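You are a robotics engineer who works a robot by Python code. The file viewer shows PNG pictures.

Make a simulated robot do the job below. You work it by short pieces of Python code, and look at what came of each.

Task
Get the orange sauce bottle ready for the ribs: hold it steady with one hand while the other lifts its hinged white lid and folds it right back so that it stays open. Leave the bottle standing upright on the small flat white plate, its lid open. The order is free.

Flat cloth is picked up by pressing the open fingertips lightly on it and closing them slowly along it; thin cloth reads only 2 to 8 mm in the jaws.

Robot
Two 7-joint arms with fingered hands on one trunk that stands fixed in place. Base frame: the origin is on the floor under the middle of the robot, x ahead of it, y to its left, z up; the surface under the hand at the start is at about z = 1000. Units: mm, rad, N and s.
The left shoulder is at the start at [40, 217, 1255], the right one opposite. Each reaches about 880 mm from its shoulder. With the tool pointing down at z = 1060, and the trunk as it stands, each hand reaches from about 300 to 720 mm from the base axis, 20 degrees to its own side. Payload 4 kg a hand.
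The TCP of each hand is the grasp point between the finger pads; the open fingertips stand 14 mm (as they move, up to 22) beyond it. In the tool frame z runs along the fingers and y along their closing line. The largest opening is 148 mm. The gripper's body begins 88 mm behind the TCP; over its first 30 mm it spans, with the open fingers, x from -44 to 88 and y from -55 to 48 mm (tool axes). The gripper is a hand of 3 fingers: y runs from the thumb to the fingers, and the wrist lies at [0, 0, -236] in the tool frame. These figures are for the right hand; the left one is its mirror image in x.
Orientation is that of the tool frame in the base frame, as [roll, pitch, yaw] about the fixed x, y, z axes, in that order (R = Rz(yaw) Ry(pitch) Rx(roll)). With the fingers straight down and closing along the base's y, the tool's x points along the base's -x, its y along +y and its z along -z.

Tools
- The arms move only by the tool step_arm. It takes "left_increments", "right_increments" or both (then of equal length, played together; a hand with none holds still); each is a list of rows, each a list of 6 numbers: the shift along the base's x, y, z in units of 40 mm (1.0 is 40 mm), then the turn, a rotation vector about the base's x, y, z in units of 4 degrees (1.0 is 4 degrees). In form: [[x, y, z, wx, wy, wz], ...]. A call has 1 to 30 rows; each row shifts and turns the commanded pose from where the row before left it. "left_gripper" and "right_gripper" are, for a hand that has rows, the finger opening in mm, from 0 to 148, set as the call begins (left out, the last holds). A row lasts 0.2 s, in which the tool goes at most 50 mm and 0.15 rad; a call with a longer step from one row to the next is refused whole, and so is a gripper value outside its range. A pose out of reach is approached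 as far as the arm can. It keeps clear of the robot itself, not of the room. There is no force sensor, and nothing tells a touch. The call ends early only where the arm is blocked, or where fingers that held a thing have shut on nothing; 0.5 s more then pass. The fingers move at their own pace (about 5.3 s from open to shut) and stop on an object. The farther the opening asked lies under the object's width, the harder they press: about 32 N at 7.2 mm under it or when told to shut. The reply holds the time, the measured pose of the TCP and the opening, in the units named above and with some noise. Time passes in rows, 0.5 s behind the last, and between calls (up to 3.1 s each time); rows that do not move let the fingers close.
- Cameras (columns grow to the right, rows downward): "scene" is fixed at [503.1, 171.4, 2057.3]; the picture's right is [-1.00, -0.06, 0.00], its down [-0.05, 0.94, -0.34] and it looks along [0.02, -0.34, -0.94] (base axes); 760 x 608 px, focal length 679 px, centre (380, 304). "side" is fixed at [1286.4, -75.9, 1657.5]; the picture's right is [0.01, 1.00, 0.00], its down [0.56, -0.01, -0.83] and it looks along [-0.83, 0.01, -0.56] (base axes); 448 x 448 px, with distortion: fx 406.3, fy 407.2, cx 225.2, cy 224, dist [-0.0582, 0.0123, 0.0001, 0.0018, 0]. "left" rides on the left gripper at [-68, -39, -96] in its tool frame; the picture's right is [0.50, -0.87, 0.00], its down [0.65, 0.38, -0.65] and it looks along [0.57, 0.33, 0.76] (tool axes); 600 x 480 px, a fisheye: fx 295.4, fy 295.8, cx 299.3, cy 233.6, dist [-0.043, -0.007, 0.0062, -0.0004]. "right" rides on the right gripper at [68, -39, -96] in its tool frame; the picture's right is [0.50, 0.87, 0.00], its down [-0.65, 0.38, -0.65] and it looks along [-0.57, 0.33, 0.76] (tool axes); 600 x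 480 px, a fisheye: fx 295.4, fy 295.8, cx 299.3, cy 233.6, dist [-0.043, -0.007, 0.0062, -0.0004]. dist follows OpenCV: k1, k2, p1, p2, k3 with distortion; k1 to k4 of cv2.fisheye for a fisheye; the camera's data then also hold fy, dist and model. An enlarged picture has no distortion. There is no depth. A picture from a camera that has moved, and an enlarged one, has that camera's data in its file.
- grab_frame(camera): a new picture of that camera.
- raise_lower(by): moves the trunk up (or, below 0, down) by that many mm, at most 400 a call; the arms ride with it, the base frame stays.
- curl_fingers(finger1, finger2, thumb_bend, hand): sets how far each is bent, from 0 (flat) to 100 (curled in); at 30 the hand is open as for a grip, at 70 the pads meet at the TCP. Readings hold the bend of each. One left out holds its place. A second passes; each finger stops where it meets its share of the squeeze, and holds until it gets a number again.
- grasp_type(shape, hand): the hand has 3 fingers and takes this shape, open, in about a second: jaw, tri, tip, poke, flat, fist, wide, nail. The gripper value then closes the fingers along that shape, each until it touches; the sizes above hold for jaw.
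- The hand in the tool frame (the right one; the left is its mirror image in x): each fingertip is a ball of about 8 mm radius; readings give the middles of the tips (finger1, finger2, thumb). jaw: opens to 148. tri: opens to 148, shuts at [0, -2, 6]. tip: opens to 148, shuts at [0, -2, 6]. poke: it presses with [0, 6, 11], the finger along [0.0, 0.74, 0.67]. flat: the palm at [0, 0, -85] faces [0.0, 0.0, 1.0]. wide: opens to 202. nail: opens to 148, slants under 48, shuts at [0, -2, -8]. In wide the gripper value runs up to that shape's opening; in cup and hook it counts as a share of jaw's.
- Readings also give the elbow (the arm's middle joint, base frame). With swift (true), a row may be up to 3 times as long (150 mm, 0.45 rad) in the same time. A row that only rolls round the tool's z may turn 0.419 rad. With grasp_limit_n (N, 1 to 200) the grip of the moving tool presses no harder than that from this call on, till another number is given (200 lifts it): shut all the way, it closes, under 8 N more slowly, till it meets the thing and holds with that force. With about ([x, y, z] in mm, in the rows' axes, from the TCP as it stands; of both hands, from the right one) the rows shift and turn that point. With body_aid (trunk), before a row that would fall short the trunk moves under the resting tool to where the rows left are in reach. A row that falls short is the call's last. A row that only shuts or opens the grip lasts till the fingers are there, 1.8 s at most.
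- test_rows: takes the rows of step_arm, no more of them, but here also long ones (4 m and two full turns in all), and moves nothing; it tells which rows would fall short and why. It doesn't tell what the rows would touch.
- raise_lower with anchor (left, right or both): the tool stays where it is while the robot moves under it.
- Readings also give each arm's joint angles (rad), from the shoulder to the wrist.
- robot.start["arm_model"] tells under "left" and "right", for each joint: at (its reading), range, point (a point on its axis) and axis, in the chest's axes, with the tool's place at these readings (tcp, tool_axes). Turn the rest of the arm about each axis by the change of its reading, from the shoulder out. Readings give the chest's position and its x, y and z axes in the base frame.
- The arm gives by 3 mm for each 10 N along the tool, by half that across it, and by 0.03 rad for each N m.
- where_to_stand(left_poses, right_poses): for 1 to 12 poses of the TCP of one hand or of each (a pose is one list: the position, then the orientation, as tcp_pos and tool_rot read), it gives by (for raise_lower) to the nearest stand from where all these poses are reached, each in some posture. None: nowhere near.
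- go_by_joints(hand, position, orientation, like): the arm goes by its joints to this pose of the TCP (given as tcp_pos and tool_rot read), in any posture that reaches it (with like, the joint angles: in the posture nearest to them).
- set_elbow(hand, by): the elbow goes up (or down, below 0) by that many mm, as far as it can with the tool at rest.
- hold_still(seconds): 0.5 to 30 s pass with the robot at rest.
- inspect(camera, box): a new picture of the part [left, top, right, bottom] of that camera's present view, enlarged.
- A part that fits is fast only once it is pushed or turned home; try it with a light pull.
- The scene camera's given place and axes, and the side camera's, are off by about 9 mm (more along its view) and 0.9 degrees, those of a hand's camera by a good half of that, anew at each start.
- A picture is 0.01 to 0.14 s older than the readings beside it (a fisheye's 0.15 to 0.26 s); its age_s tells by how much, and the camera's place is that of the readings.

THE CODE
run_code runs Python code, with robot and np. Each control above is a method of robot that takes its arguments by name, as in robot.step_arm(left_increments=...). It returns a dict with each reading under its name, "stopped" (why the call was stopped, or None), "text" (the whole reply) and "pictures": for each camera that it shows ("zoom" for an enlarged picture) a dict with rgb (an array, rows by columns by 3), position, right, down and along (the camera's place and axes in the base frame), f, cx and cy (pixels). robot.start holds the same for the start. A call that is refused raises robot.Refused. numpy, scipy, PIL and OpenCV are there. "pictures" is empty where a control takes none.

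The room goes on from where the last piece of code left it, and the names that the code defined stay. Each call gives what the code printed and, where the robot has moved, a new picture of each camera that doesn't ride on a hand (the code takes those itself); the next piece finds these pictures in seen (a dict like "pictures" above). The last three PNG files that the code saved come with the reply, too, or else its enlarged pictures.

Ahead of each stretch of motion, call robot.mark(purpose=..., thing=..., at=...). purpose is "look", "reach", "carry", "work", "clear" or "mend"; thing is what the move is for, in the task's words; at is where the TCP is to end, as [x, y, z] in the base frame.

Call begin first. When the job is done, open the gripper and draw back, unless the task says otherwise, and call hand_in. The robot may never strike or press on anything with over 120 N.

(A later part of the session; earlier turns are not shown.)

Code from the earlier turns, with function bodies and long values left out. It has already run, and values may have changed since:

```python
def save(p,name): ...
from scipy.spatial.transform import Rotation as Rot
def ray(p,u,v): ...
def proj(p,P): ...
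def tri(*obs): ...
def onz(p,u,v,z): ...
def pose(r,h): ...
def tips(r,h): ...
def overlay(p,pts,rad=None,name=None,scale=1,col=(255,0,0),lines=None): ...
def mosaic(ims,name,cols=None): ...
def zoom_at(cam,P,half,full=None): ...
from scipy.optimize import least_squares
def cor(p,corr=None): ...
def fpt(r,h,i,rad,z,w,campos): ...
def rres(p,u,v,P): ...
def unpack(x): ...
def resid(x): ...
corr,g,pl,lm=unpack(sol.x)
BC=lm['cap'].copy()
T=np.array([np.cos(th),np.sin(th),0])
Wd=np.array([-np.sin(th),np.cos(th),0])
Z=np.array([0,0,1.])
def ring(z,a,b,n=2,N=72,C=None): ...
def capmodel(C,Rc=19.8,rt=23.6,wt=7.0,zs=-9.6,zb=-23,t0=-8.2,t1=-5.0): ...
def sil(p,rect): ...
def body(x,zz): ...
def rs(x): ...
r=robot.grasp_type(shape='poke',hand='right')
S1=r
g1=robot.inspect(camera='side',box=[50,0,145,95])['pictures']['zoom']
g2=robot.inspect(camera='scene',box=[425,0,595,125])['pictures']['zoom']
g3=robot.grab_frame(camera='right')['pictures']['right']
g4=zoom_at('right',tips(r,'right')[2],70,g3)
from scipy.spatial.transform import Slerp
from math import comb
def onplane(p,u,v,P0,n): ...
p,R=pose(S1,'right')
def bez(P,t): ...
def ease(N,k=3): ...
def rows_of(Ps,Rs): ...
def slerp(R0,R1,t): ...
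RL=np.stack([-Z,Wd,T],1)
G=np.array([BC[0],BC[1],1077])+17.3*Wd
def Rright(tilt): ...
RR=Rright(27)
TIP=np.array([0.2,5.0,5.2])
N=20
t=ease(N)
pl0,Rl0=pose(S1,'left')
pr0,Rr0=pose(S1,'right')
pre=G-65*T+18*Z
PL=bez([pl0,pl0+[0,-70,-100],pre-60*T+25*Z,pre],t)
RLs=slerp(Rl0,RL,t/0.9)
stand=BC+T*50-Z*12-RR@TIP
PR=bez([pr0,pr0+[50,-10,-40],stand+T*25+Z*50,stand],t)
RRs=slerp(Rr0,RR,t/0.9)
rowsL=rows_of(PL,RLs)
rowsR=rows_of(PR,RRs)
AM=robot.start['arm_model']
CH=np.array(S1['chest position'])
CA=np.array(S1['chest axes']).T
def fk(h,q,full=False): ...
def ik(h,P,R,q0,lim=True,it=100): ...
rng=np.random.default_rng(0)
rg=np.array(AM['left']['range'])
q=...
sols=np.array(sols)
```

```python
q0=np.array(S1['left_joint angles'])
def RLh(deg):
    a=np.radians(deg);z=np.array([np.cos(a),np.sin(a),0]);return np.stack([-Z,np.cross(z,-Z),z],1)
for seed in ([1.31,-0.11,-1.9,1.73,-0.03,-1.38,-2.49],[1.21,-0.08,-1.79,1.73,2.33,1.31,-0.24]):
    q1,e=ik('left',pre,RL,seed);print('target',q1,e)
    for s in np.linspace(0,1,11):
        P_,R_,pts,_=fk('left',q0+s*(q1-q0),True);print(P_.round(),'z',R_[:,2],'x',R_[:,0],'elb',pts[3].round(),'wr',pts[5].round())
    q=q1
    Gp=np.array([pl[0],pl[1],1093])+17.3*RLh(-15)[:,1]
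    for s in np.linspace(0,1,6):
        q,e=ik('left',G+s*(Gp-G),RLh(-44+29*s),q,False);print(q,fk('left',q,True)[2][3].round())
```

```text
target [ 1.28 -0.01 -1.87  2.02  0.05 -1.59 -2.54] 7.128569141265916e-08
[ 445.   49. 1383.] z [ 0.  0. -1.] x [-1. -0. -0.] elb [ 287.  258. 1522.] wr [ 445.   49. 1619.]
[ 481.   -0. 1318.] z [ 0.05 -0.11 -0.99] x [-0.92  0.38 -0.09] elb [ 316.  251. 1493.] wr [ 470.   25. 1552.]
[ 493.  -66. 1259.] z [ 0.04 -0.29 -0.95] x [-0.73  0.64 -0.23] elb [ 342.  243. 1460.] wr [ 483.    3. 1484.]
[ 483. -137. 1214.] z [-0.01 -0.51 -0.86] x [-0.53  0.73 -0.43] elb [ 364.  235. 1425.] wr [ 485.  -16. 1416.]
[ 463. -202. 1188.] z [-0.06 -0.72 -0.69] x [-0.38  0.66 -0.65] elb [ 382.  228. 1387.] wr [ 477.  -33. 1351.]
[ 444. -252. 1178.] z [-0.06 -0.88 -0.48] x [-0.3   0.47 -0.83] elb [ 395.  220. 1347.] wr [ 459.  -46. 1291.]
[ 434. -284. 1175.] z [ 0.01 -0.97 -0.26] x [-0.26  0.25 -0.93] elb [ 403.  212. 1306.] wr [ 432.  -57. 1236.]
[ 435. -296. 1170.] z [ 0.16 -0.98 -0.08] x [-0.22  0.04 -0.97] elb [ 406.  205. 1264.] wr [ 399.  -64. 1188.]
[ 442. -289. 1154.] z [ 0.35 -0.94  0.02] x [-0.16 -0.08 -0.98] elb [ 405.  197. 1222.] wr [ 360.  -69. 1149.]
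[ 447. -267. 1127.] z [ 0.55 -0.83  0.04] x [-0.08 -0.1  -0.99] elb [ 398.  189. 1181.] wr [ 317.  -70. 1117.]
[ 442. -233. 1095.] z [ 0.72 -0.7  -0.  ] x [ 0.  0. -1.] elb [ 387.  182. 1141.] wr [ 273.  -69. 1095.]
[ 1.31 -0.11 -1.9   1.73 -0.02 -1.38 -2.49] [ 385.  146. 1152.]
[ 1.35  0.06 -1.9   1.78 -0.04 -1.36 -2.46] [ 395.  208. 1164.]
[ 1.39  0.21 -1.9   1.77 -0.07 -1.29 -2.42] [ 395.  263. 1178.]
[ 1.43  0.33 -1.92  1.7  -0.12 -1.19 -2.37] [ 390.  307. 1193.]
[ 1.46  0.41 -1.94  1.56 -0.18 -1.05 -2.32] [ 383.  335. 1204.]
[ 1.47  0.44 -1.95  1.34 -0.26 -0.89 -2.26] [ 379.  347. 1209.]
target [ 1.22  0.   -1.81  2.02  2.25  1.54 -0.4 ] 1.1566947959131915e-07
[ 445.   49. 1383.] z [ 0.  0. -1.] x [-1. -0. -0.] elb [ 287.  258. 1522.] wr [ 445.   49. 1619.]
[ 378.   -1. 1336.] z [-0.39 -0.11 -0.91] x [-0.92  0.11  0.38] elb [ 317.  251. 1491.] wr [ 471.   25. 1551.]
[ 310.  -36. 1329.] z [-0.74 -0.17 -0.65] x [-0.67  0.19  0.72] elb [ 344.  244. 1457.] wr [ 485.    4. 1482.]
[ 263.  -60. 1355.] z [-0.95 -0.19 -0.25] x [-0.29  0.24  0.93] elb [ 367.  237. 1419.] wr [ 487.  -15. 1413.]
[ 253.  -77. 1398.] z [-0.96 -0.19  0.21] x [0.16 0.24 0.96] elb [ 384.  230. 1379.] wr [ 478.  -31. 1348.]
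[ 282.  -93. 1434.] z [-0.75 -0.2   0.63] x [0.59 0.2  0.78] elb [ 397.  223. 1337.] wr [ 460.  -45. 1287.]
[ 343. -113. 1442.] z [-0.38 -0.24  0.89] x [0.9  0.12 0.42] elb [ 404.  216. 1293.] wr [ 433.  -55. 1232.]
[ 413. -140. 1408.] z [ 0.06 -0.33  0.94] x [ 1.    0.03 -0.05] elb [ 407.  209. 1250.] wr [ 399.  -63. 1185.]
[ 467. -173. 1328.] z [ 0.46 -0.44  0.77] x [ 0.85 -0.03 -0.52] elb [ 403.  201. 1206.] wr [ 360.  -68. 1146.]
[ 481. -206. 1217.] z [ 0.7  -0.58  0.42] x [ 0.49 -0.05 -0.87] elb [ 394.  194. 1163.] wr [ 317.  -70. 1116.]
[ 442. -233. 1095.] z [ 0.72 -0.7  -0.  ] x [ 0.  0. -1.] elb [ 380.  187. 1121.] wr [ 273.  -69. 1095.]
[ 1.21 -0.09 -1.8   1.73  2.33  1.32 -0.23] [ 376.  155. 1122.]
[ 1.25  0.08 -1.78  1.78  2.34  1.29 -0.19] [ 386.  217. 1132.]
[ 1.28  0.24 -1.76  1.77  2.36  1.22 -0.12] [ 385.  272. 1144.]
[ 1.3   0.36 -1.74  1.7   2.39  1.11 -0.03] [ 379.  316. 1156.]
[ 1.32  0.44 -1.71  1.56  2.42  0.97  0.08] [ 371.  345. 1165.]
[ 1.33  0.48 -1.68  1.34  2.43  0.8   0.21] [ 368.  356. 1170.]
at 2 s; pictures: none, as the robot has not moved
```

```python
from scipy.optimize import minimize
q1,e=ik('left',pre,RL,[1.38,-0.11,-1.97,1.73,-0.03,-1.38,-2.4]);print(q1,fk('left',q1,True)[2][3])
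q0,e=ik('left',pl0,Rl0,S1['left_joint angles'])
LT=np.array(S1['left_fingertips'])
ts=np.linspace(0,1,15)
def jpath(x,ts):
    Q=bez([q0,q0+(q1-q0)/3+x[:7],q0+2*(q1-q0)/3+x[7:],q1],ts)
    F=[fk('left',q) for q in Q]
    return Q,np.array([f[0] for f in F]),np.array([f[1] for f in F])
Pref=bez([pl0,pl0+[0,-60,-100],pre-60*T+35*Z,pre],ts)
def rj(x):
    Q,P,R=jpath(x,ts)
    dr=np.array([Rot.from_matrix(R[i+1]@R[i].T).as_rotvec() for i in range(len(ts)-1)])
    return np.r_[((P-Pref)/60).ravel(),(dr*12).ravel(),x*.4]
s3=least_squares(rj,np.zeros(14))
N=24;t=ease(N)
Q,PL,RLs=jpath(s3.x,t)
PL[0]=pl0;RLs[0]=Rl0;PL[-1]=pre;RLs[-1]=RL
RLs=Rot.from_matrix(RLs).as_matrix()
rowsL=rows_of(PL,RLs)
for q,P_,R_ in zip(Q,PL,RLs): print(q,P_.round(),R_[:,2],R_[:,0],fk('left',q,True)[2][3].round())
print(np.linalg.norm(np.array(rowsL)[:,:3],axis=1)*40,np.linalg.norm(np.array(rowsL)[:,3:],axis=1)*4)
Gp=np.array([pl[0],pl[1],1093])+17.3*RLh(-15)[:,1]
print(robot.test_rows(left_increments=rowsL+rows_of([pre,G,G+60*Z,Gp+40*Z,Gp],[RL,RL,RL,RLh(-15),RLh(-15)]))['text'])
```

```text
[ 1.33 -0.03 -1.92  2.02  0.08 -1.62 -2.46] [ 391.62  175.61 1158.55]
[ 2.41  0.19 -1.8   1.16 -1.66  2.34 -1.46] [ 450.   49. 1381.] [-0.  0. -1.] [-1.  0.  0.] [ 289.  255. 1521.]
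[ 2.45  0.18 -1.86  1.19 -1.58  2.27 -1.44] [ 447.   47. 1381.] [ 0.03  0.02 -1.  ] [-1.    0.02 -0.02] [ 278.  252. 1531.]
[ 2.54  0.16 -1.97  1.26 -1.44  2.13 -1.41] [ 442.   43. 1378.] [ 0.07  0.04 -1.  ] [-1.    0.06 -0.07] [ 258.  246. 1548.]
[ 2.64  0.13 -2.12  1.35 -1.23  1.9  -1.38] [ 437.   35. 1369.] [ 0.12  0.04 -0.99] [-0.99  0.12 -0.12] [ 231.  238. 1566.]
[ 2.71  0.11 -2.23  1.45 -1.03  1.67 -1.36] [ 435.   24. 1355.] [ 0.16 -0.01 -0.99] [-0.97  0.17 -0.16] [ 210.  232. 1579.]
[ 2.76  0.09 -2.32  1.55 -0.84  1.43 -1.35] [ 435.    9. 1338.] [ 0.19 -0.09 -0.98] [-0.96  0.2  -0.2 ] [ 194.  227. 1587.]
[ 2.79  0.08 -2.39  1.64 -0.66  1.2  -1.35] [ 438.   -8. 1319.] [ 0.22 -0.18 -0.96] [-0.94  0.22 -0.26] [ 185.  224. 1591.]
[ 2.81  0.07 -2.44  1.73 -0.49  0.95 -1.36] [ 442.  -27. 1301.] [ 0.25 -0.28 -0.93] [-0.92  0.23 -0.32] [ 182.  221. 1592.]
[ 2.8   0.06 -2.47  1.82 -0.34  0.71 -1.39] [ 447.  -46. 1283.] [ 0.29 -0.38 -0.88] [-0.89  0.22 -0.39] [ 186.  218. 1591.]
[ 2.77  0.05 -2.48  1.9  -0.2   0.48 -1.42] [ 453.  -63. 1265.] [ 0.33 -0.46 -0.82] [-0.86  0.21 -0.46] [ 194.  216. 1587.]
[ 2.73  0.05 -2.48  1.98 -0.07  0.24 -1.46] [ 458.  -78. 1247.] [ 0.37 -0.53 -0.77] [-0.83  0.19 -0.53] [ 208.  215. 1580.]
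[ 2.67  0.05 -2.46  2.05  0.04  0.01 -1.51] [ 461.  -91. 1229.] [ 0.41 -0.58 -0.71] [-0.79  0.17 -0.6 ] [ 226.  213. 1570.]
[ 2.6   0.04 -2.43  2.11  0.13 -0.21 -1.56] [ 462. -102. 1210.] [ 0.45 -0.61 -0.65] [-0.74  0.16 -0.66] [ 247.  212. 1557.]
[ 2.52  0.04 -2.4   2.17  0.22 -0.42 -1.62] [ 460. -113. 1192.] [ 0.48 -0.64 -0.6 ] [-0.68  0.16 -0.72] [ 270.  210. 1539.]
[ 2.43  0.04 -2.35  2.21  0.28 -0.62 -1.69] [ 455. -124. 1175.] [ 0.51 -0.67 -0.55] [-0.62  0.17 -0.77] [ 295.  209. 1517.]
[ 2.33  0.04 -2.3   2.24  0.33 -0.8  -1.77] [ 448. -137. 1161.] [ 0.53 -0.69 -0.5 ] [-0.55  0.17 -0.82] [ 320.  208. 1491.]
[ 2.22  0.04 -2.25  2.27  0.36 -0.98 -1.84] [ 440. -150. 1150.] [ 0.54 -0.72 -0.44] [-0.48  0.18 -0.86] [ 344.  206. 1460.]
[ 2.1   0.03 -2.19  2.28  0.38 -1.13 -1.93] [ 432. -165. 1142.] [ 0.55 -0.74 -0.38] [-0.4   0.17 -0.9 ] [ 365.  204. 1424.]
[ 1.98  0.03 -2.13  2.27  0.38 -1.27 -2.01] [ 425. -180. 1136.] [ 0.56 -0.76 -0.32] [-0.33  0.15 -0.93] [ 382.  201. 1384.]
[ 1.85  0.02 -2.08  2.25  0.36 -1.39 -2.1 ] [ 422. -194. 1133.] [ 0.58 -0.78 -0.25] [-0.26  0.11 -0.96] [ 396.  198. 1341.]
[ 1.72  0.01 -2.03  2.22  0.32 -1.48 -2.19] [ 422. -206. 1129.] [ 0.6  -0.78 -0.18] [-0.19  0.08 -0.98] [ 404.  194. 1296.]
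[ 1.59  0.   -1.98  2.17  0.26 -1.56 -2.28] [ 426. -217. 1122.] [ 0.64 -0.76 -0.11] [-0.13  0.04 -0.99] [ 406.  189. 1250.]
[ 1.46 -0.01 -1.95  2.1   0.18 -1.6  -2.37] [ 433. -226. 1112.] [ 0.68 -0.73 -0.05] [-0.06  0.01 -1.  ] [ 402.  183. 1204.]
[ 1.38 -0.03 -1.93  2.05  0.11 -1.62 -2.43] [ 439. -231. 1101.] [ 0.7  -0.71 -0.02] [-0.02  0.   -1.  ] [ 396.  178. 1173.]
[ 1.33 -0.03 -1.92  2.02  0.08 -1.62 -2.46] [ 442. -233. 1095.] [ 0.72 -0.7   0.  ] [ 0.  0. -1.] [ 392.  176. 1159.]
[ 3.88  7.21 13.21 18.09 22.39 25.29 26.6  26.51 25.48 24.07 22.8  21.86 21.21 20.68 20.15 19.46 18.44 16.93 14.98 13.23 13.05 15.57 12.93  7.39] [2.28 3.71 4.29 4.35 5.26 6.09 6.52 6.53 6.23 5.76 5.29 4.97 4.85 4.89 4.98 5.02 4.98 4.86 4.72 4.63 4.63 4.7  3.2  1.62]
left hand would fall short: row 16, 17, 18, 19, 20, 21, 22, 23, 24, 25, 26, 27, 28 (row 16: joint 5 at its end (1 is at the shoulder); short by 17.0 mm and 0.07 rad; another posture of the arm reaches the last pose; with body_aid the robot looks for a place from which the rows are in reach)
left fingertips at the last pose, as now bent (base frame): [[799.0, 143.0, 1165.0], [799.0, 143.0, 1023.0], [767.0, 24.0, 1094.0]]
at 2 s; pictures: scene, side
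```

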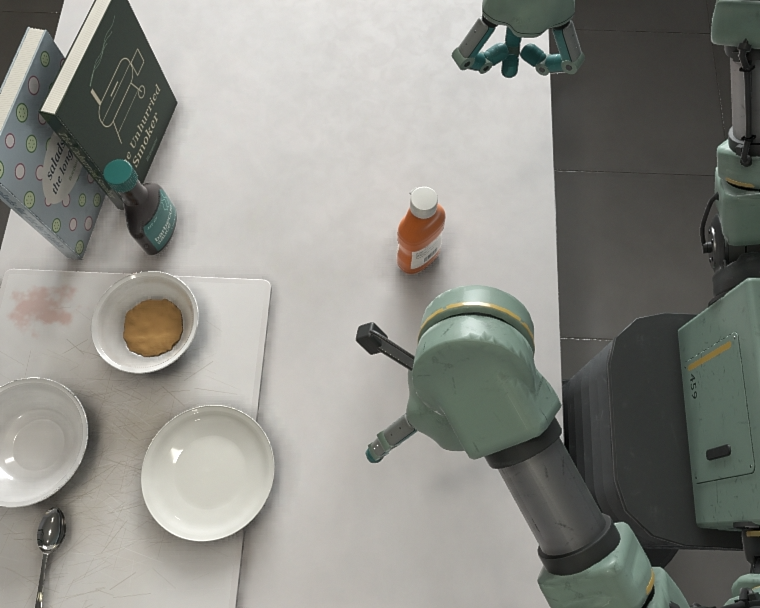

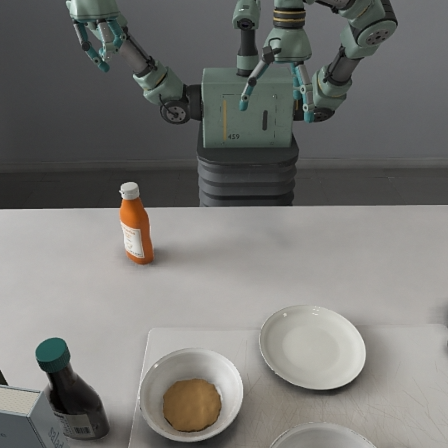

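```python
def RLhp(hd,pt,roll=0):
    R=RLh(hd);return Rot.from_rotvec(R[:,1]*np.radians(pt)).as_matrix()@R@Rot.from_rotvec([0,0,np.radians(roll)]).as_matrix()
def bclear(P):
    P=np.atleast_2d(P);dz=np.maximum(P[:,2]-1205,0);rad=np.interp(P[:,2],[1000,1130,1180,1300],[41,41,22,22])
    return np.hypot(np.maximum(np.linalg.norm(P[:,:2]-BC[:2],axis=1)-rad,0),dz).min()-8
res=[]
for V in ([450,-100,1230],[470,-120,1230],[450,-130,1200],[480,-100,1200],[450,-80,1250],[440,-140,1230]):
  for hd in (-15,-30,-44):
    for pt in (0,15,30):
        V=np.array(V,float);Rv=RLhp(hd,pt)
        qv,e=ik('left',V,Rv,[1.6,0.15,-1.85,2.1,0.0,-1.2,-2.1])
        if e>1e-3: continue
        F=[fk('left',q0+s*(qv-q0)) for s in np.linspace(0,1,15)]
        Ps=np.array([f[0] for f in F]);cl=min(bclear(f[0]+LT@f[1].T) for f in F)
        Ln=np.linalg.norm(np.diff(Ps,axis=0),axis=1).sum()+np.linalg.norm(V-pre)
        res.append(np.r_[V,hd,pt,round(cl),round(Ln),qv,fk('left',qv,True)[2][3].round()])
res=np.array(res);np.set_printoptions(linewidth=200);print(np.linalg.norm(pl0-pre));print(res[np.argsort(res[:,6])][:30])
```

```text
402.2541634003333
[[ 480.   -100.   1200.    -44.      0.     72.    607.      1.74    0.34   -1.98    2.35    0.17   -1.49   -2.32  391.    311.   1304.  ]
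 [ 480.   -100.   1200.    -44.     15.     88.    609.      1.99    0.31   -2.01    2.33    0.5    -1.27   -2.38  371.    301.   1387.  ]
 [ 480.   -100.   1200.    -44.     30.     93.    617.      2.25    0.24   -2.1     2.23    0.78   -0.89   -2.53  330.    276.   1470.  ]
 [ 450.   -130.   1200.    -44.      0.     43.    619.      1.7     0.22   -1.93    2.38    0.3    -1.67   -2.31  401.    269.   1291.  ]
 [ 450.   -130.   1200.    -44.     15.     66.    623.      1.96    0.2    -1.93    2.37    0.63   -1.45   -2.33  381.    262.   1381.  ]
 [ 470.   -120.   1230.    -44.      0.     56.    627.      1.81    0.28   -1.92    2.35    0.31   -1.54   -2.32  392.    289.   1328.  ]
 [ 470.   -120.   1230.    -44.     15.     77.    627.      2.06    0.26   -1.94    2.32    0.62   -1.27   -2.38  363.    283.   1414.  ]
 [ 450.   -130.   1200.    -44.     30.     86.    631.      2.23    0.16   -2.      2.26    0.89   -1.04   -2.47  337.    246.   1467.  ]
 [ 470.   -120.   1230.    -44.     30.     97.    636.      2.33    0.19   -2.05    2.19    0.9    -0.86   -2.57  314.    260.   1493.  ]
 [ 450.   -100.   1230.    -44.     15.     91.    640.      2.06    0.31   -1.93    2.42    0.65   -1.35   -2.36  360.    299.   1412.  ]
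 [ 450.   -100.   1230.    -44.      0.     69.    644.      1.79    0.32   -1.91    2.45    0.33   -1.62   -2.32  389.    304.   1323.  ]
 [ 450.   -100.   1230.    -44.     30.    113.    646.      2.33    0.25   -2.02    2.29    0.92   -0.93   -2.55  311.    281.   1492.  ]
 [ 440.   -140.   1230.    -44.      0.     43.    647.      1.77    0.19   -1.86    2.4     0.42   -1.72   -2.3   399.    256.   1316.  ]
 [ 440.   -140.   1230.    -44.     15.     67.    648.      2.04    0.18   -1.87    2.36    0.73   -1.44   -2.32  370.    253.   1410.  ]
 [ 450.    -80.   1250.    -44.     15.    112.    651.      2.13    0.38   -1.93    2.45    0.66   -1.27   -2.39  343.    325.   1430.  ]
 [ 450.    -80.   1250.    -44.     30.    135.    656.      2.4     0.32   -2.05    2.31    0.95   -0.84   -2.61  290.    304.   1507.  ]
 [ 440.   -140.   1230.    -44.     30.     91.    656.      2.3     0.14   -1.95    2.24    0.99   -1.     -2.52  319.    241.   1490.  ]
 [ 450.    -80.   1250.    -44.      0.     86.    658.      1.86    0.39   -1.9     2.49    0.35   -1.56   -2.33  377.    328.   1344.  ]
 [ 480.   -100.   1200.    -30.      0.     22.    709.      1.61    0.2    -1.83    2.36    0.53   -2.02   -2.26  404.    258.   1262.  ]
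 [ 450.   -130.   1200.    -30.      0.      5.    717.      1.53    0.08   -1.76    2.36    0.64   -2.21   -2.25  406.    214.   1235.  ]
 [ 480.   -100.   1200.    -30.     15.     42.    721.      1.88    0.18   -1.85    2.34    0.89   -1.79   -2.22  389.    253.   1358.  ]
 [ 480.   -100.   1200.    -30.     30.     68.    727.      2.16    0.16   -1.92    2.23    1.12   -1.35   -2.38  350.    245.   1447.  ]
 [ 450.   -130.   1200.    -30.     15.     35.    729.      1.84    0.06   -1.77    2.35    1.02   -1.99   -2.14  395.    209.   1346.  ]
 [ 470.   -120.   1230.    -30.      0.     22.    731.      1.67    0.13   -1.76    2.35    0.68   -2.08   -2.24  405.    234.   1285.  ]
 [ 450.   -130.   1200.    -30.     30.     56.    736.      2.13    0.06   -1.83    2.24    1.22   -1.51   -2.3   355.    209.   1441.  ]
 [ 470.   -120.   1230.    -30.     15.     47.    739.      1.97    0.13   -1.79    2.31    1.     -1.79   -2.21  381.    232.   1389.  ]
 [ 470.   -120.   1230.    -30.     30.     70.    747.      2.23    0.12   -1.87    2.19    1.23   -1.33   -2.41  336.    230.   1470.  ]
 [ 440.   -140.   1230.    -30.      0.     19.    749.      1.59    0.03   -1.69    2.37    0.79   -2.28   -2.21  406.    198.   1258.  ]
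 [ 440.   -140.   1230.    -30.     15.     42.    755.      1.93    0.03   -1.72    2.34    1.13   -1.98   -2.12  384.    198.   1379.  ]
 [ 450.   -100.   1230.    -30.      0.     31.    756.      1.63    0.16   -1.73    2.45    0.73   -2.21   -2.22  405.    244.   1271.  ]]
at 2 s; pictures: none, as the robot has not moved
```

```python
def whole(qv):
    F=[fk('left',q0+s*(qv-q0)) for s in np.linspace(0,1,9)]
    V,Rv=F[-1];tt=np.linspace(0,1,6)[1:]
    F+=list(zip(bez([V,pre-50*T+25*Z,pre],tt),slerp(Rv,RL,tt)))
    return F
def cost(qv):
    F=whole(qv);Ps=np.array([f[0] for f in F])
    Ln=np.linalg.norm(np.diff(Ps,axis=0),axis=1).sum()
    An=sum(Rot.from_matrix(F[i+1][1]@F[i][1].T).magnitude() for i in range(len(F)-1))
    cl=min(bclear(f[0]+LT@f[1].T) for f in F[:9])
    el=fk('left',qv,True)[2][3]
    return Ln+150*An+3*max(0,75-cl)+600*max(0,qv[5]+0.9)+0.5*max(0,el[2]-1330)+600*max(0,qv[3]-2.35)
o=minimize(cost,[1.8,0.3,-2.0,2.3,0.1,-1.1,-2.3],method='Nelder-Mead',options=dict(maxfev=700))
qv=o.x;print(qv,o.fun,fk('left',qv,True)[2][[3,5]])
for P_,R_ in whole(qv): print(P_.round(),R_[:,2],R_[:,0],round(bclear(P_+LT@R_.T)))
```

```text
[ 1.82  0.34 -2.01  2.23  0.1  -0.9  -2.33] 919.5865914904724 [[ 386.    310.12 1330.  ]
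 [ 345.02   58.43 1215.84]]
[ 450.   49. 1381.] [-0.  0. -1.] [-1.  0.  0.] 285
[ 473.   11. 1325.] [ 0.04 -0.12 -0.99] [-0.92  0.39 -0.08] 233
[ 475.  -42. 1276.] [ 0.02 -0.31 -0.95] [-0.73  0.64 -0.23] 187
[ 460.  -97. 1242.] [-0.03 -0.53 -0.85] [-0.55  0.72 -0.43] 146
[ 440. -145. 1226.] [-0.06 -0.73 -0.68] [-0.43  0.64 -0.64] 93
[ 429. -176. 1220.] [-0.03 -0.87 -0.49] [-0.39  0.46 -0.8 ] 75
[ 432. -186. 1213.] [ 0.09 -0.94 -0.32] [-0.37  0.27 -0.89] 80
[ 445. -175. 1196.] [ 0.27 -0.93 -0.22] [-0.33  0.13 -0.93] 86
[ 457. -142. 1165.] [ 0.48 -0.85 -0.22] [-0.27  0.09 -0.96] 102
[ 440. -164. 1148.] [ 0.53 -0.83 -0.18] [-0.22  0.07 -0.97] 88
[ 430. -184. 1132.] [ 0.59 -0.8  -0.14] [-0.17  0.05 -0.98] 75
[ 427. -202. 1118.] [ 0.63 -0.77 -0.09] [-0.11  0.03 -0.99] 64
[ 431. -219. 1106.] [ 0.68 -0.73 -0.05] [-0.06  0.01 -1.  ] 50
[ 442. -233. 1095.] [ 0.72 -0.7  -0.  ] [ 0.  0. -1.] 35
at 2 s; pictures: none, as the robot has not moved
```

```python
def rbez(R0,Rm,R1,t):
    A=slerp(R0,Rm,t);B=slerp(Rm,R1,t)
    return np.array([slerp(a,b,[s])[0] for a,b,s in zip(A,B,np.clip(t,0,1))])
def cand(hm,pm,dx,dz,N=24):
    t=ease(N)
    P=bez([pl0,pl0+[dx,-60,-100+dz],pre-60*T+35*Z,pre],t)
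    R=rbez(Rl0,RLhp(hm,pm),RL,t)
    return P,R
import time
for dx,dz in ((0,0),(80,0),(80,80)):
  for hm in (-80,-100,-120):
    for pm in (20,-10,-40):
        P_,R_=cand(hm,pm,dx,dz);rw=rows_of(P_,R_)
        tx=robot.test_rows(left_increments=rw+rows_of([pre,G],[RL,RL]))['text']
        a=np.array(rw)
        print(dx,dz,hm,pm,round(np.linalg.norm(a[:,:3],axis=1).sum()*40),round(np.linalg.norm(a[:,3:],axis=1).sum()*4),tx.split('\n')[0][:40],tx[tx.find('('):][:45])
```

```text
0 0 -80 20 408 113 left hand would fall short: row 15, 16,  (row 15: joint 5 at its end (1 is at the shou
0 0 -80 -10 408 115 left hand would fall short: row 12, 13,  (row 12: joint 5 at its end (1 is at the shou
0 0 -80 -40 408 128 left hand would fall short: row 10, 11,  (row 10: joint 4, 5 at its end (1 is at the s
0 0 -100 20 408 126 left hand would fall short: row 17, 18,  (row 17: joint 5 at its end (1 is at the shou
0 0 -100 -10 408 129 left hand would fall short: row 17, 18,  (row 17: joint 5 at its end (1 is at the shou
0 0 -100 -40 408 139 left hand would fall short: row 19, 20,  (row 19: the arm would meet the robot's body;
0 0 -120 20 408 142 every row is in reach (base frame): [[519.0, -252.0, 1149.0], [519.
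0 0 -120 -10 408 144 every row is in reach (base frame): [[519.0, -252.0, 1149.0], [519.
0 0 -120 -40 408 152 every row is in reach (base frame): [[519.0, -252.0, 1149.0], [519.
80 0 -80 20 414 113 left hand would fall short: row 15, 16,  (row 15: joint 5 at its end (1 is at the shou
80 0 -80 -10 414 115 left hand would fall short: row 13, 14,  (row 13: joint 5 at its end (1 is at the shou
80 0 -80 -40 414 128 left hand would fall short: row 10, 11,  (row 10: joint 5 at its end (1 is at the shou
80 0 -100 20 414 126 every row is in reach (base frame): [[519.0, -252.0, 1149.0], [519.
80 0 -100 -10 414 129 every row is in reach (base frame): [[519.0, -252.0, 1149.0], [519.
80 0 -100 -40 414 139 left hand would fall short: row 19, 20,  (row 19: the arm would meet the robot's body;
80 0 -120 20 414 142 every row is in reach (base frame): [[519.0, -252.0, 1149.0], [519.
80 0 -120 -10 414 144 every row is in reach (base frame): [[519.0, -252.0, 1149.0], [519.
80 0 -120 -40 414 152 every row is in reach (base frame): [[519.0, -252.0, 1149.0], [519.
80 80 -80 20 416 113 left hand would fall short: row 15, 16,  (row 15: joint 5 at its end (1 is at the shou
80 80 -80 -10 416 115 left hand would fall short: row 13, 14,  (row 13: joint 5 at its end (1 is at the shou
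80 80 -80 -40 416 128 left hand would fall short: row 10, 11,  (row 10: joint 5 at its end (1 is at the shou
80 80 -100 20 416 126 every row is in reach (base frame): [[519.0, -252.0, 1149.0], [519.
80 80 -100 -10 416 129 every row is in reach (base frame): [[519.0, -252.0, 1149.0], [519.
80 80 -100 -40 416 139 every row is in reach (base frame): [[519.0, -252.0, 1149.0], [519.
80 80 -120 20 416 142 every row is in reach (base frame): [[519.0, -252.0, 1149.0], [519.
80 80 -120 -10 416 144 every row is in reach (base frame): [[519.0, -252.0, 1149.0], [519.
80 80 -120 -40 416 152 every row is in reach (base frame): [[519.0, -252.0, 1149.0], [519.
at 2 s; pictures: scene, side
```

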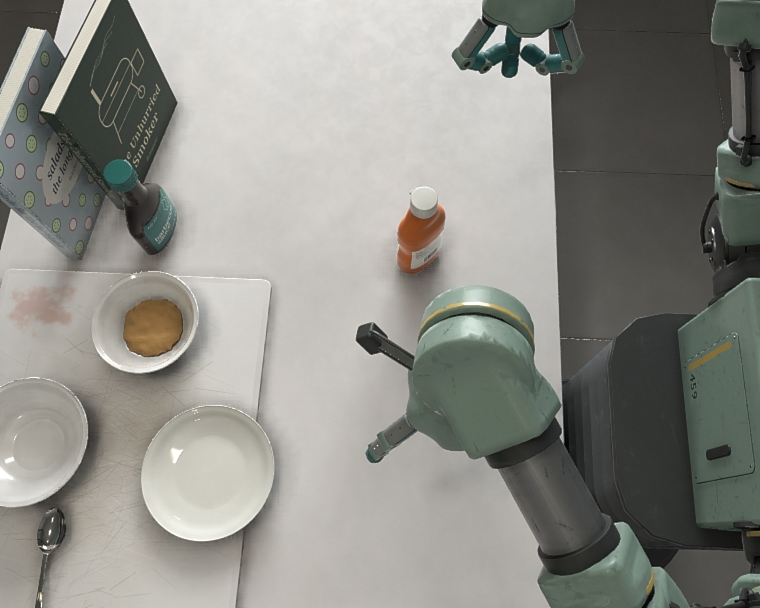

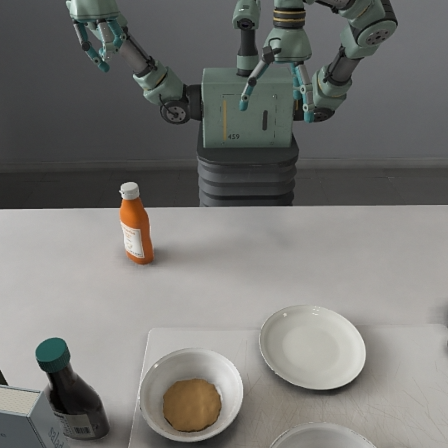

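```python
def lpath(t):
    return bez([pl0,pl0+[60,-60,-70],pre-60*T+35*Z,pre],t),rbez(Rl0,RLhp(-112,10),RL,t)
N=20;t=ease(N,2)*0.82
PL,RLs=lpath(t)
tr=ease(N)
PR=bez([pr0,pr0+[50,-10,-40],stand+T*25+Z*50,stand],tr);RRs=slerp(Rr0,RR,tr/0.9)
rowsL=rows_of(PL,RLs);rowsR=rows_of(PR,RRs)
P2,R2=lpath(np.linspace(.82,1,6))
for P_,R_ in zip(np.r_[PL,P2],np.r_[RLs,R2]): print(P_.round(),R_[:,2],(P_-236*R_[:,2]).round(),round(bclear(P_+LT@R_.T)),round((P_+LT@R_.T)[:,2].min()))
print([round(bclear(p+R@TIP)) for p,R in zip(PR,RRs)])
print([round(np.linalg.norm((a+LT@A.T)-b,axis=1).min()) for a,A,b in zip(PL,RLs,PR)])
print(np.linalg.norm(np.array(rowsL)[:,:3],axis=1)*40,np.linalg.norm(np.array(rowsL)[:,3:],axis=1)*4)
print(robot.test_rows(left_increments=rowsL+rows_of(P2,R2)+rows_of([pre,G,G+60*Z,Gp+40*Z,Gp],[RL,RL,RL,RLh(-15),RLh(-15)]))['text'])
print(robot.test_rows(left_increments=rowsL+rows_of(P2,R2)+rows_of([pre,G],[RL,RL])+[[0]*6]*2,right_increments=rowsR+[[0]*6]*6+rows_of([stand,stand-65*T+45*Z,stand-110*T+15*Z],[RR]*3))['text'])
```

```text
[ 450.   49. 1381.] [-0.  0. -1.] [ 451.   49. 1617.] 285 1374
[ 454.   45. 1376.] [ 0.04 -0.06 -1.  ] [ 446.   59. 1612.] 282 1366
[ 460.   36. 1366.] [ 0.1  -0.17 -0.98] [ 437.   77. 1598.] 275 1345
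[ 464.   26. 1355.] [ 0.14 -0.28 -0.95] [ 430.   93. 1579.] 267 1324
[ 467.   15. 1343.] [ 0.18 -0.39 -0.9 ] [ 425.  106. 1556.] 258 1303
[ 468.    2. 1330.] [ 0.2  -0.48 -0.85] [ 421.  117. 1531.] 249 1282
[ 468.  -10. 1316.] [ 0.21 -0.57 -0.79] [ 418.  124. 1503.] 238 1262
[ 467.  -24. 1302.] [ 0.22 -0.64 -0.73] [ 416.  128. 1475.] 226 1242
[ 466.  -38. 1287.] [ 0.22 -0.71 -0.67] [ 414.  129. 1445.] 213 1223
[ 463.  -53. 1272.] [ 0.22 -0.76 -0.61] [ 411.  127. 1415.] 200 1204
[ 460.  -68. 1257.] [ 0.22 -0.81 -0.55] [ 408.  123. 1386.] 187 1186
[ 456.  -83. 1241.] [ 0.22 -0.84 -0.49] [ 404.  117. 1357.] 174 1169
[ 453.  -98. 1226.] [ 0.22 -0.87 -0.43] [ 400.  109. 1328.] 162 1153
[ 449. -113. 1211.] [ 0.23 -0.9  -0.38] [ 394.   99. 1300.] 149 1137
[ 445. -127. 1196.] [ 0.25 -0.91 -0.33] [ 387.   88. 1274.] 132 1123
[ 441. -142. 1182.] [ 0.27 -0.92 -0.28] [ 378.   76. 1248.] 116 1109
[ 438. -156. 1168.] [ 0.29 -0.93 -0.23] [ 369.   63. 1224.] 102 1095
[ 435. -169. 1155.] [ 0.33 -0.93 -0.19] [ 358.   49. 1201.] 90 1083
[ 433. -182. 1143.] [ 0.37 -0.92 -0.15] [ 346.   35. 1179.] 80 1071
[ 432. -193. 1132.] [ 0.42 -0.9  -0.12] [ 333.   19. 1160.] 69 1060
[ 432. -199. 1127.] [ 0.44 -0.89 -0.1 ] [ 327.   11. 1150.] 63 1055
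[ 432. -199. 1127.] [ 0.44 -0.89 -0.1 ] [ 327.   11. 1150.] 63 1055
[ 432. -207. 1118.] [ 0.49 -0.87 -0.07] [ 316.   -3. 1136.] 55 1048
[ 433. -215. 1111.] [ 0.54 -0.84 -0.05] [ 304.  -18. 1123.] 48 1041
[ 435. -222. 1105.] [ 0.6  -0.8  -0.03] [ 293.  -34. 1112.] 43 1034
[ 438. -228. 1099.] [ 0.66 -0.75 -0.01] [ 282.  -51. 1102.] 38 1029
[ 442. -233. 1095.] [ 0.72 -0.7   0.  ] [ 272.  -69. 1095.] 35 1024
[242, 239, 233, 222, 209, 195, 179, 163, 146, 129, 112, 96, 79, 64, 51, 40, 31, 26, 23, 21, 20]
[311, 306, 298, 290, 283, 277, 272, 268, 263, 259, 255, 243, 227, 213, 199, 188, 177, 167, 157, 148, 144]
[ 7.19 14.9  15.81 16.84 17.88 18.86 19.74 20.49 21.07 21.48 21.7  21.72 21.55 21.17 20.6  19.82 18.85 17.7  16.37  7.64] [ 5.5  10.53  9.9   9.27  8.64  8.03  7.42  6.82  6.24  5.68  5.14  4.65  4.2   3.82  3.54  3.36  3.32  3.41  3.63  1.93]
left hand would fall short: row 19, 20, 21, 22, 23, 24, 25, 26, 27, 28, 29 (row 19: joint 5 at its end (1 is at the shoulder); short by 9.0 mm and 0.035 rad; another posture of the arm reaches the last pose; with body_aid the robot looks for a place from which the rows are in reach)
left fingertips at the last pose, as now bent (base frame): [[798.0, 144.0, 1165.0], [799.0, 143.0, 1023.0], [767.0, 25.0, 1094.0]]
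left hand would fall short: row 19, 20, 21, 22, 23, 24, 25, 26, 27, 28 (row 19: joint 5 at its end (1 is at the shoulder); short by 9.0 mm and 0.035 rad; another posture of the arm reaches the last pose; with body_aid the robot looks for a place from which the rows are in reach)
left fingertips at the last pose, as now bent (base frame): [[519.0, -252.0, 1149.0], [519.0, -252.0, 1007.0], [434.0, -340.0, 1078.0]]
right fingertips at the last pose, as now bent (base frame): [[430.0, -268.0, 1242.0], [451.0, -245.0, 1241.0], [431.0, -248.0, 1208.0]]
at 2 s; pictures: scene, side
```

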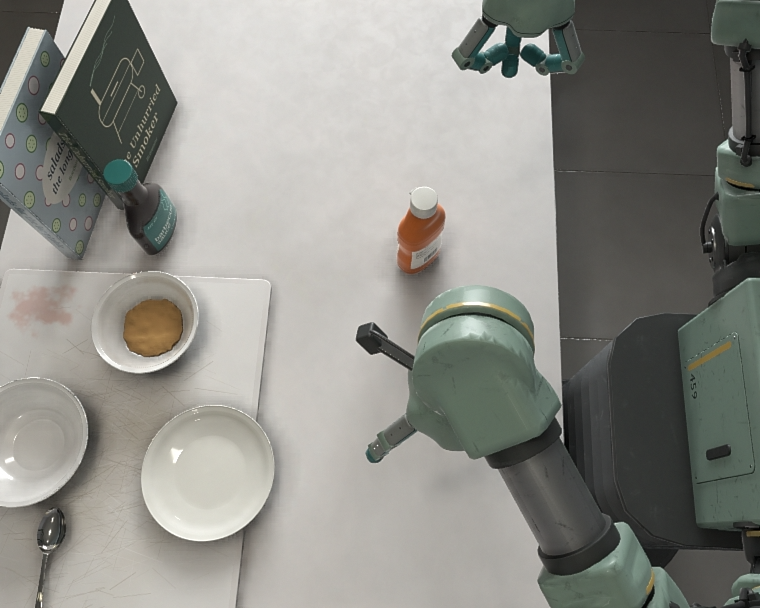

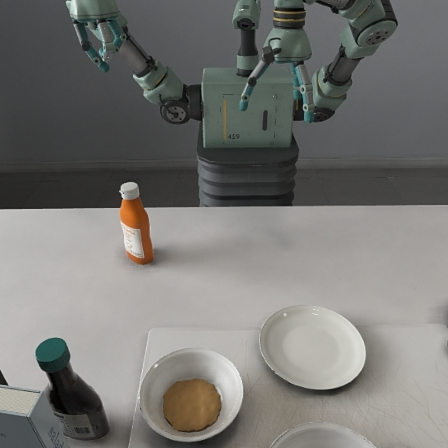

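```python
def lpath(t,hm=-130,pm=0,dx=80,dz=30):
    return bez([pl0,pl0+[dx,-60,-100+dz],pre-60*T+35*Z,pre],t),rbez(Rl0,RLhp(hm,pm),RL,t)
def retime(fn,t0,t1,N,k=3,w=250):
    tt=np.linspace(t0,t1,60);P,R=fn(tt);a=np.array(rows_of(P,R))
    ds=np.hypot(np.linalg.norm(a[:,:3],axis=1)*40,w*np.radians(np.linalg.norm(a[:,3:],axis=1)*4))
    s=np.r_[0,np.cumsum(ds)]/ds.sum()
    return fn(np.interp(ease(N,k),s,tt))
for hm,pm,dx,dz in ((-112,10,80,80),(-120,0,80,30),(-120,-20,100,60),(-130,0,80,30),(-130,-20,80,30),(-140,0,80,30),(-140,-20,100,60)):
    fn=lambda t:lpath(t,hm,pm,dx,dz);out=[]
    for N in (17,19,21,23):
        P_,R_=retime(fn,0,.82,N);P2,R2=fn(np.linspace(.82,1,3));rw=rows_of(P_,R_)
        tx=robot.test_rows(left_increments=rw+rows_of(P2,R2)+rows_of([pre,G,G+60*Z,Gp+40*Z,Gp],[RL,RL,RL,RLh(-15),RLh(-15)]))['text']
        out.append(('ok' if tx.startswith('every') else tx[tx.find('('):][:30],round(np.linalg.norm(np.array(rw)[:,3:],axis=1).max()*4,1)))
    print(hm,pm,dx,dz,out)
```

```text
-112 10 80 80 [('ok', np.float64(9.4)), ('ok', np.float64(8.3)), ('ok', np.float64(7.4)), ('(row 22: joint 5 at its end (1', np.float64(6.7))]
-120 0 80 30 [('ok', np.float64(9.5)), ('ok', np.float64(8.4)), ('ok', np.float64(7.5)), ('ok', np.float64(6.8))]
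-120 -20 100 60 [('ok', np.float64(9.9)), ('ok', np.float64(8.7)), ('ok', np.float64(7.8)), ('ok', np.float64(7.1))]
-130 0 80 30 [('ok', np.float64(9.8)), ('ok', np.float64(8.7)), ('ok', np.float64(7.8)), ('ok', np.float64(7.0))]
-130 -20 80 30 [('ok', np.float64(10.0)), ('ok', np.float64(8.9)), ('ok', np.float64(7.9)), ('ok', np.float64(7.2))]
-140 0 80 30 [('ok', np.float64(10.1)), ('ok', np.float64(8.9)), ('ok', np.float64(8.0)), ('ok', np.float64(7.2))]
-140 -20 100 60 [('ok', np.float64(10.4)), ('ok', np.float64(9.2)), ('ok', np.float64(8.2)), ('ok', np.float64(7.4))]
at 2 s; pictures: scene, side
```

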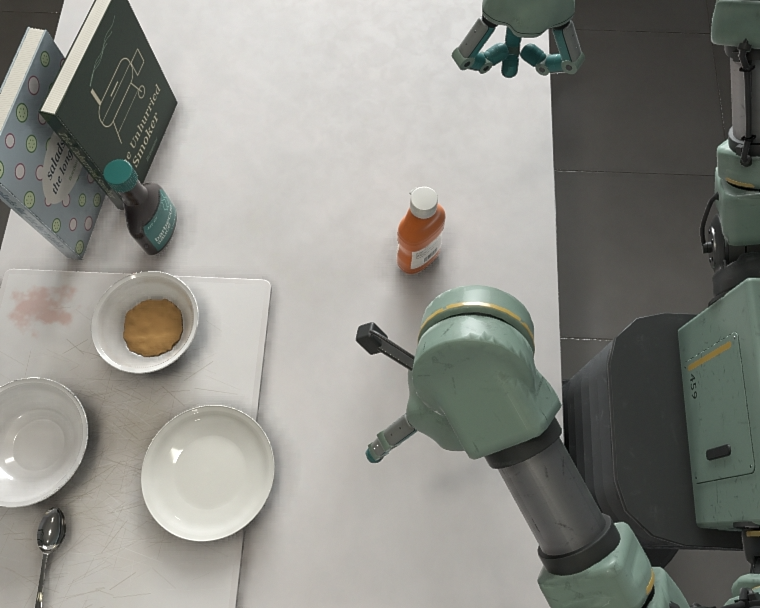

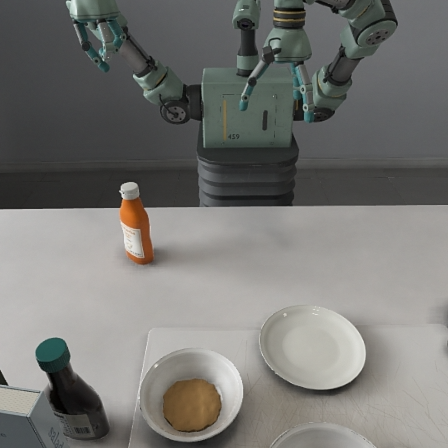

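```python
N=21
PL,RLs=retime(lpath,0,.82,N)
tr=ease(N)
PR=bez([pr0,pr0+[50,-10,-40],stand+T*25+Z*50,stand],tr);RRs=slerp(Rr0,RR,tr/0.9)
rowsL=rows_of(PL,RLs);rowsR=rows_of(PR,RRs)
cl=min(bclear(P_+LT@R_.T) for P_,R_ in zip(PL,RLs));print(cl)
tx=robot.test_rows(left_increments=rowsL,right_increments=rowsR)['text'];print(tx)
assert tx.startswith('every') and cl>45
robot.mark(purpose='reach',thing='orange sauce bottle',at=[float(x) for x in G])
r=robot.step_arm(left_increments=rowsL,right_increments=rowsR);S2=r
print(r['text'],r['stopped']);print(PL[-1],PR[-1])
CMD={'left':(PL[-1],RLs[-1]),'right':(PR[-1],RRs[-1])}
```

```text
55.764575502345025
every row is in reach
left fingertips at the last pose, as now bent (base frame): [[475.0, -191.0, 1196.0], [468.0, -186.0, 1055.0], [357.0, -233.0, 1130.0]]
right fingertips at the last pose, as now bent (base frame): [[509.0, -345.0, 1227.0], [530.0, -322.0, 1226.0], [510.0, -324.0, 1193.0]]
t: 7.0
left_tcp_pos: [438.3, -178.7, 1145.4]
left_tool_rot: [-2.594, 1.455, 2.368]
left_opening: 148.1
left_shape: jaw
left_bend: [30.0, 30.0, 30.0]
left_fingertips: [[-71.1, 40.8, 6.8], [70.7, 41.6, 5.5], [-0.2, -81.5, 5.5]]
left_joint angles: [1.005, 0.335, -1.182, 2.086, -2.611, 0.634, -1.241]
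left_elbow: [345.9, 312.7, 1075.1]
right_tcp_pos: [518.6, -332.9, 1203.6]
right_tool_rot: [2.674, 0.001, -2.348]
right_opening: 0.1
right_shape: poke
right_bend: [78.0, 78.0, 90.0]
right_fingertips: [[15.8, 9.8, -32.2], [-16.7, 8.6, -31.9], [-0.2, -0.3, 6.4]]
right_joint angles: [-1.028, 2.485, 0.916, 0.934, -1.566, 2.375, 0.089]
right_elbow: [310.8, -417.5, 1399.4]
left joints allow a turn about the tool's z of: [2.094, -2.967]
right joints allow a turn about the tool's z of: [2.967, -2.967]
trunk travel left (down, up): [-425.0, 81.0]
chest position: [6.2, -1.0, 1254.1]
chest axes: [[1.0, 0.0002, -0.0047], [-0.0002, 1.0, 0.001], [0.0047, -0.001, 1.0]]
stopped in row 21 (left hand): the arm was blocked; the commanded pose is now the measured one stopped in row 21 (left hand): the arm was blocked; the commanded pose is now the measured one
[ 433.16 -198.85 1126.6 ] [ 517.07 -330.62 1195.16]
at 7 s; pictures: scene, side
```

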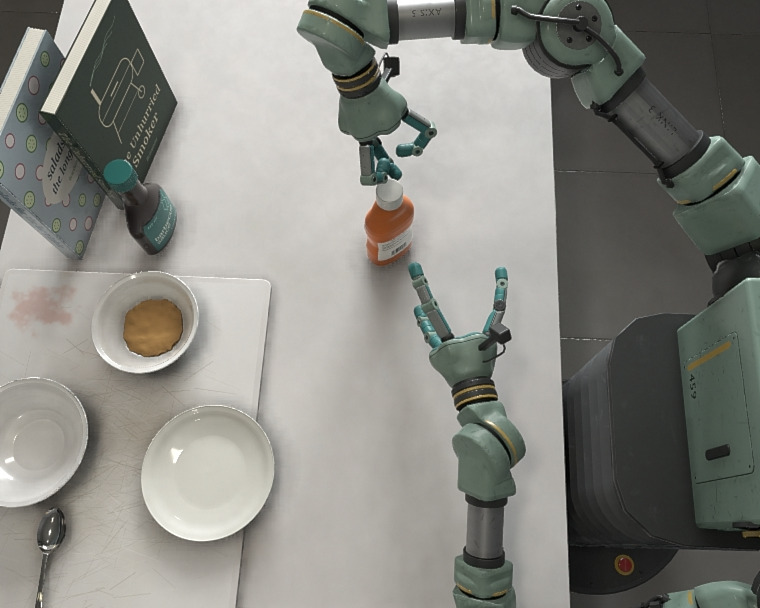

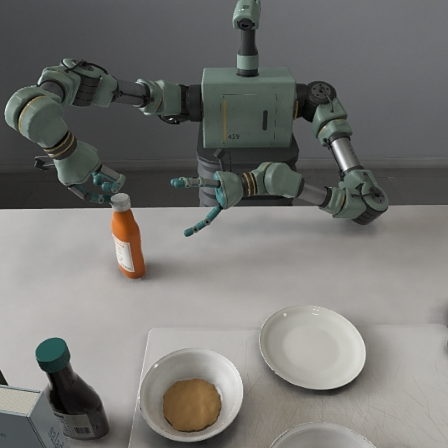

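```python
def grab(cam):
    p=robot.grab_frame(camera=cam)['pictures'][cam];p['cam']=cam;return p
def insp(cam,box):
    p=robot.inspect(camera=cam,box=box)['pictures']['zoom'];p['cam']=cam;return p
h1=insp('scene',[330,140,470,290]);h2=insp('side',[75,165,205,295]);h3=insp('side',[320,160,400,240]);h4=grab('left')
mosaic([overlay(h1,None),overlay(h2,None,scale=1.35),overlay(h3,None,scale=1.35),overlay(h4,None,scale=1.25)],'m1.png',2)
h5=insp('scene',[355,155,425,215]);h6=insp('side',[85,175,140,230]);h7=grab('right')
mosaic([overlay(cor(h5),tips(r,'right'),8),overlay(cor(h6),tips(r,'right'),8,scale=1.35),overlay(h7,None,scale=1.25)],'m2.png',2)
```

```text
at 7 s; pictures: m1.png, m2.png
```

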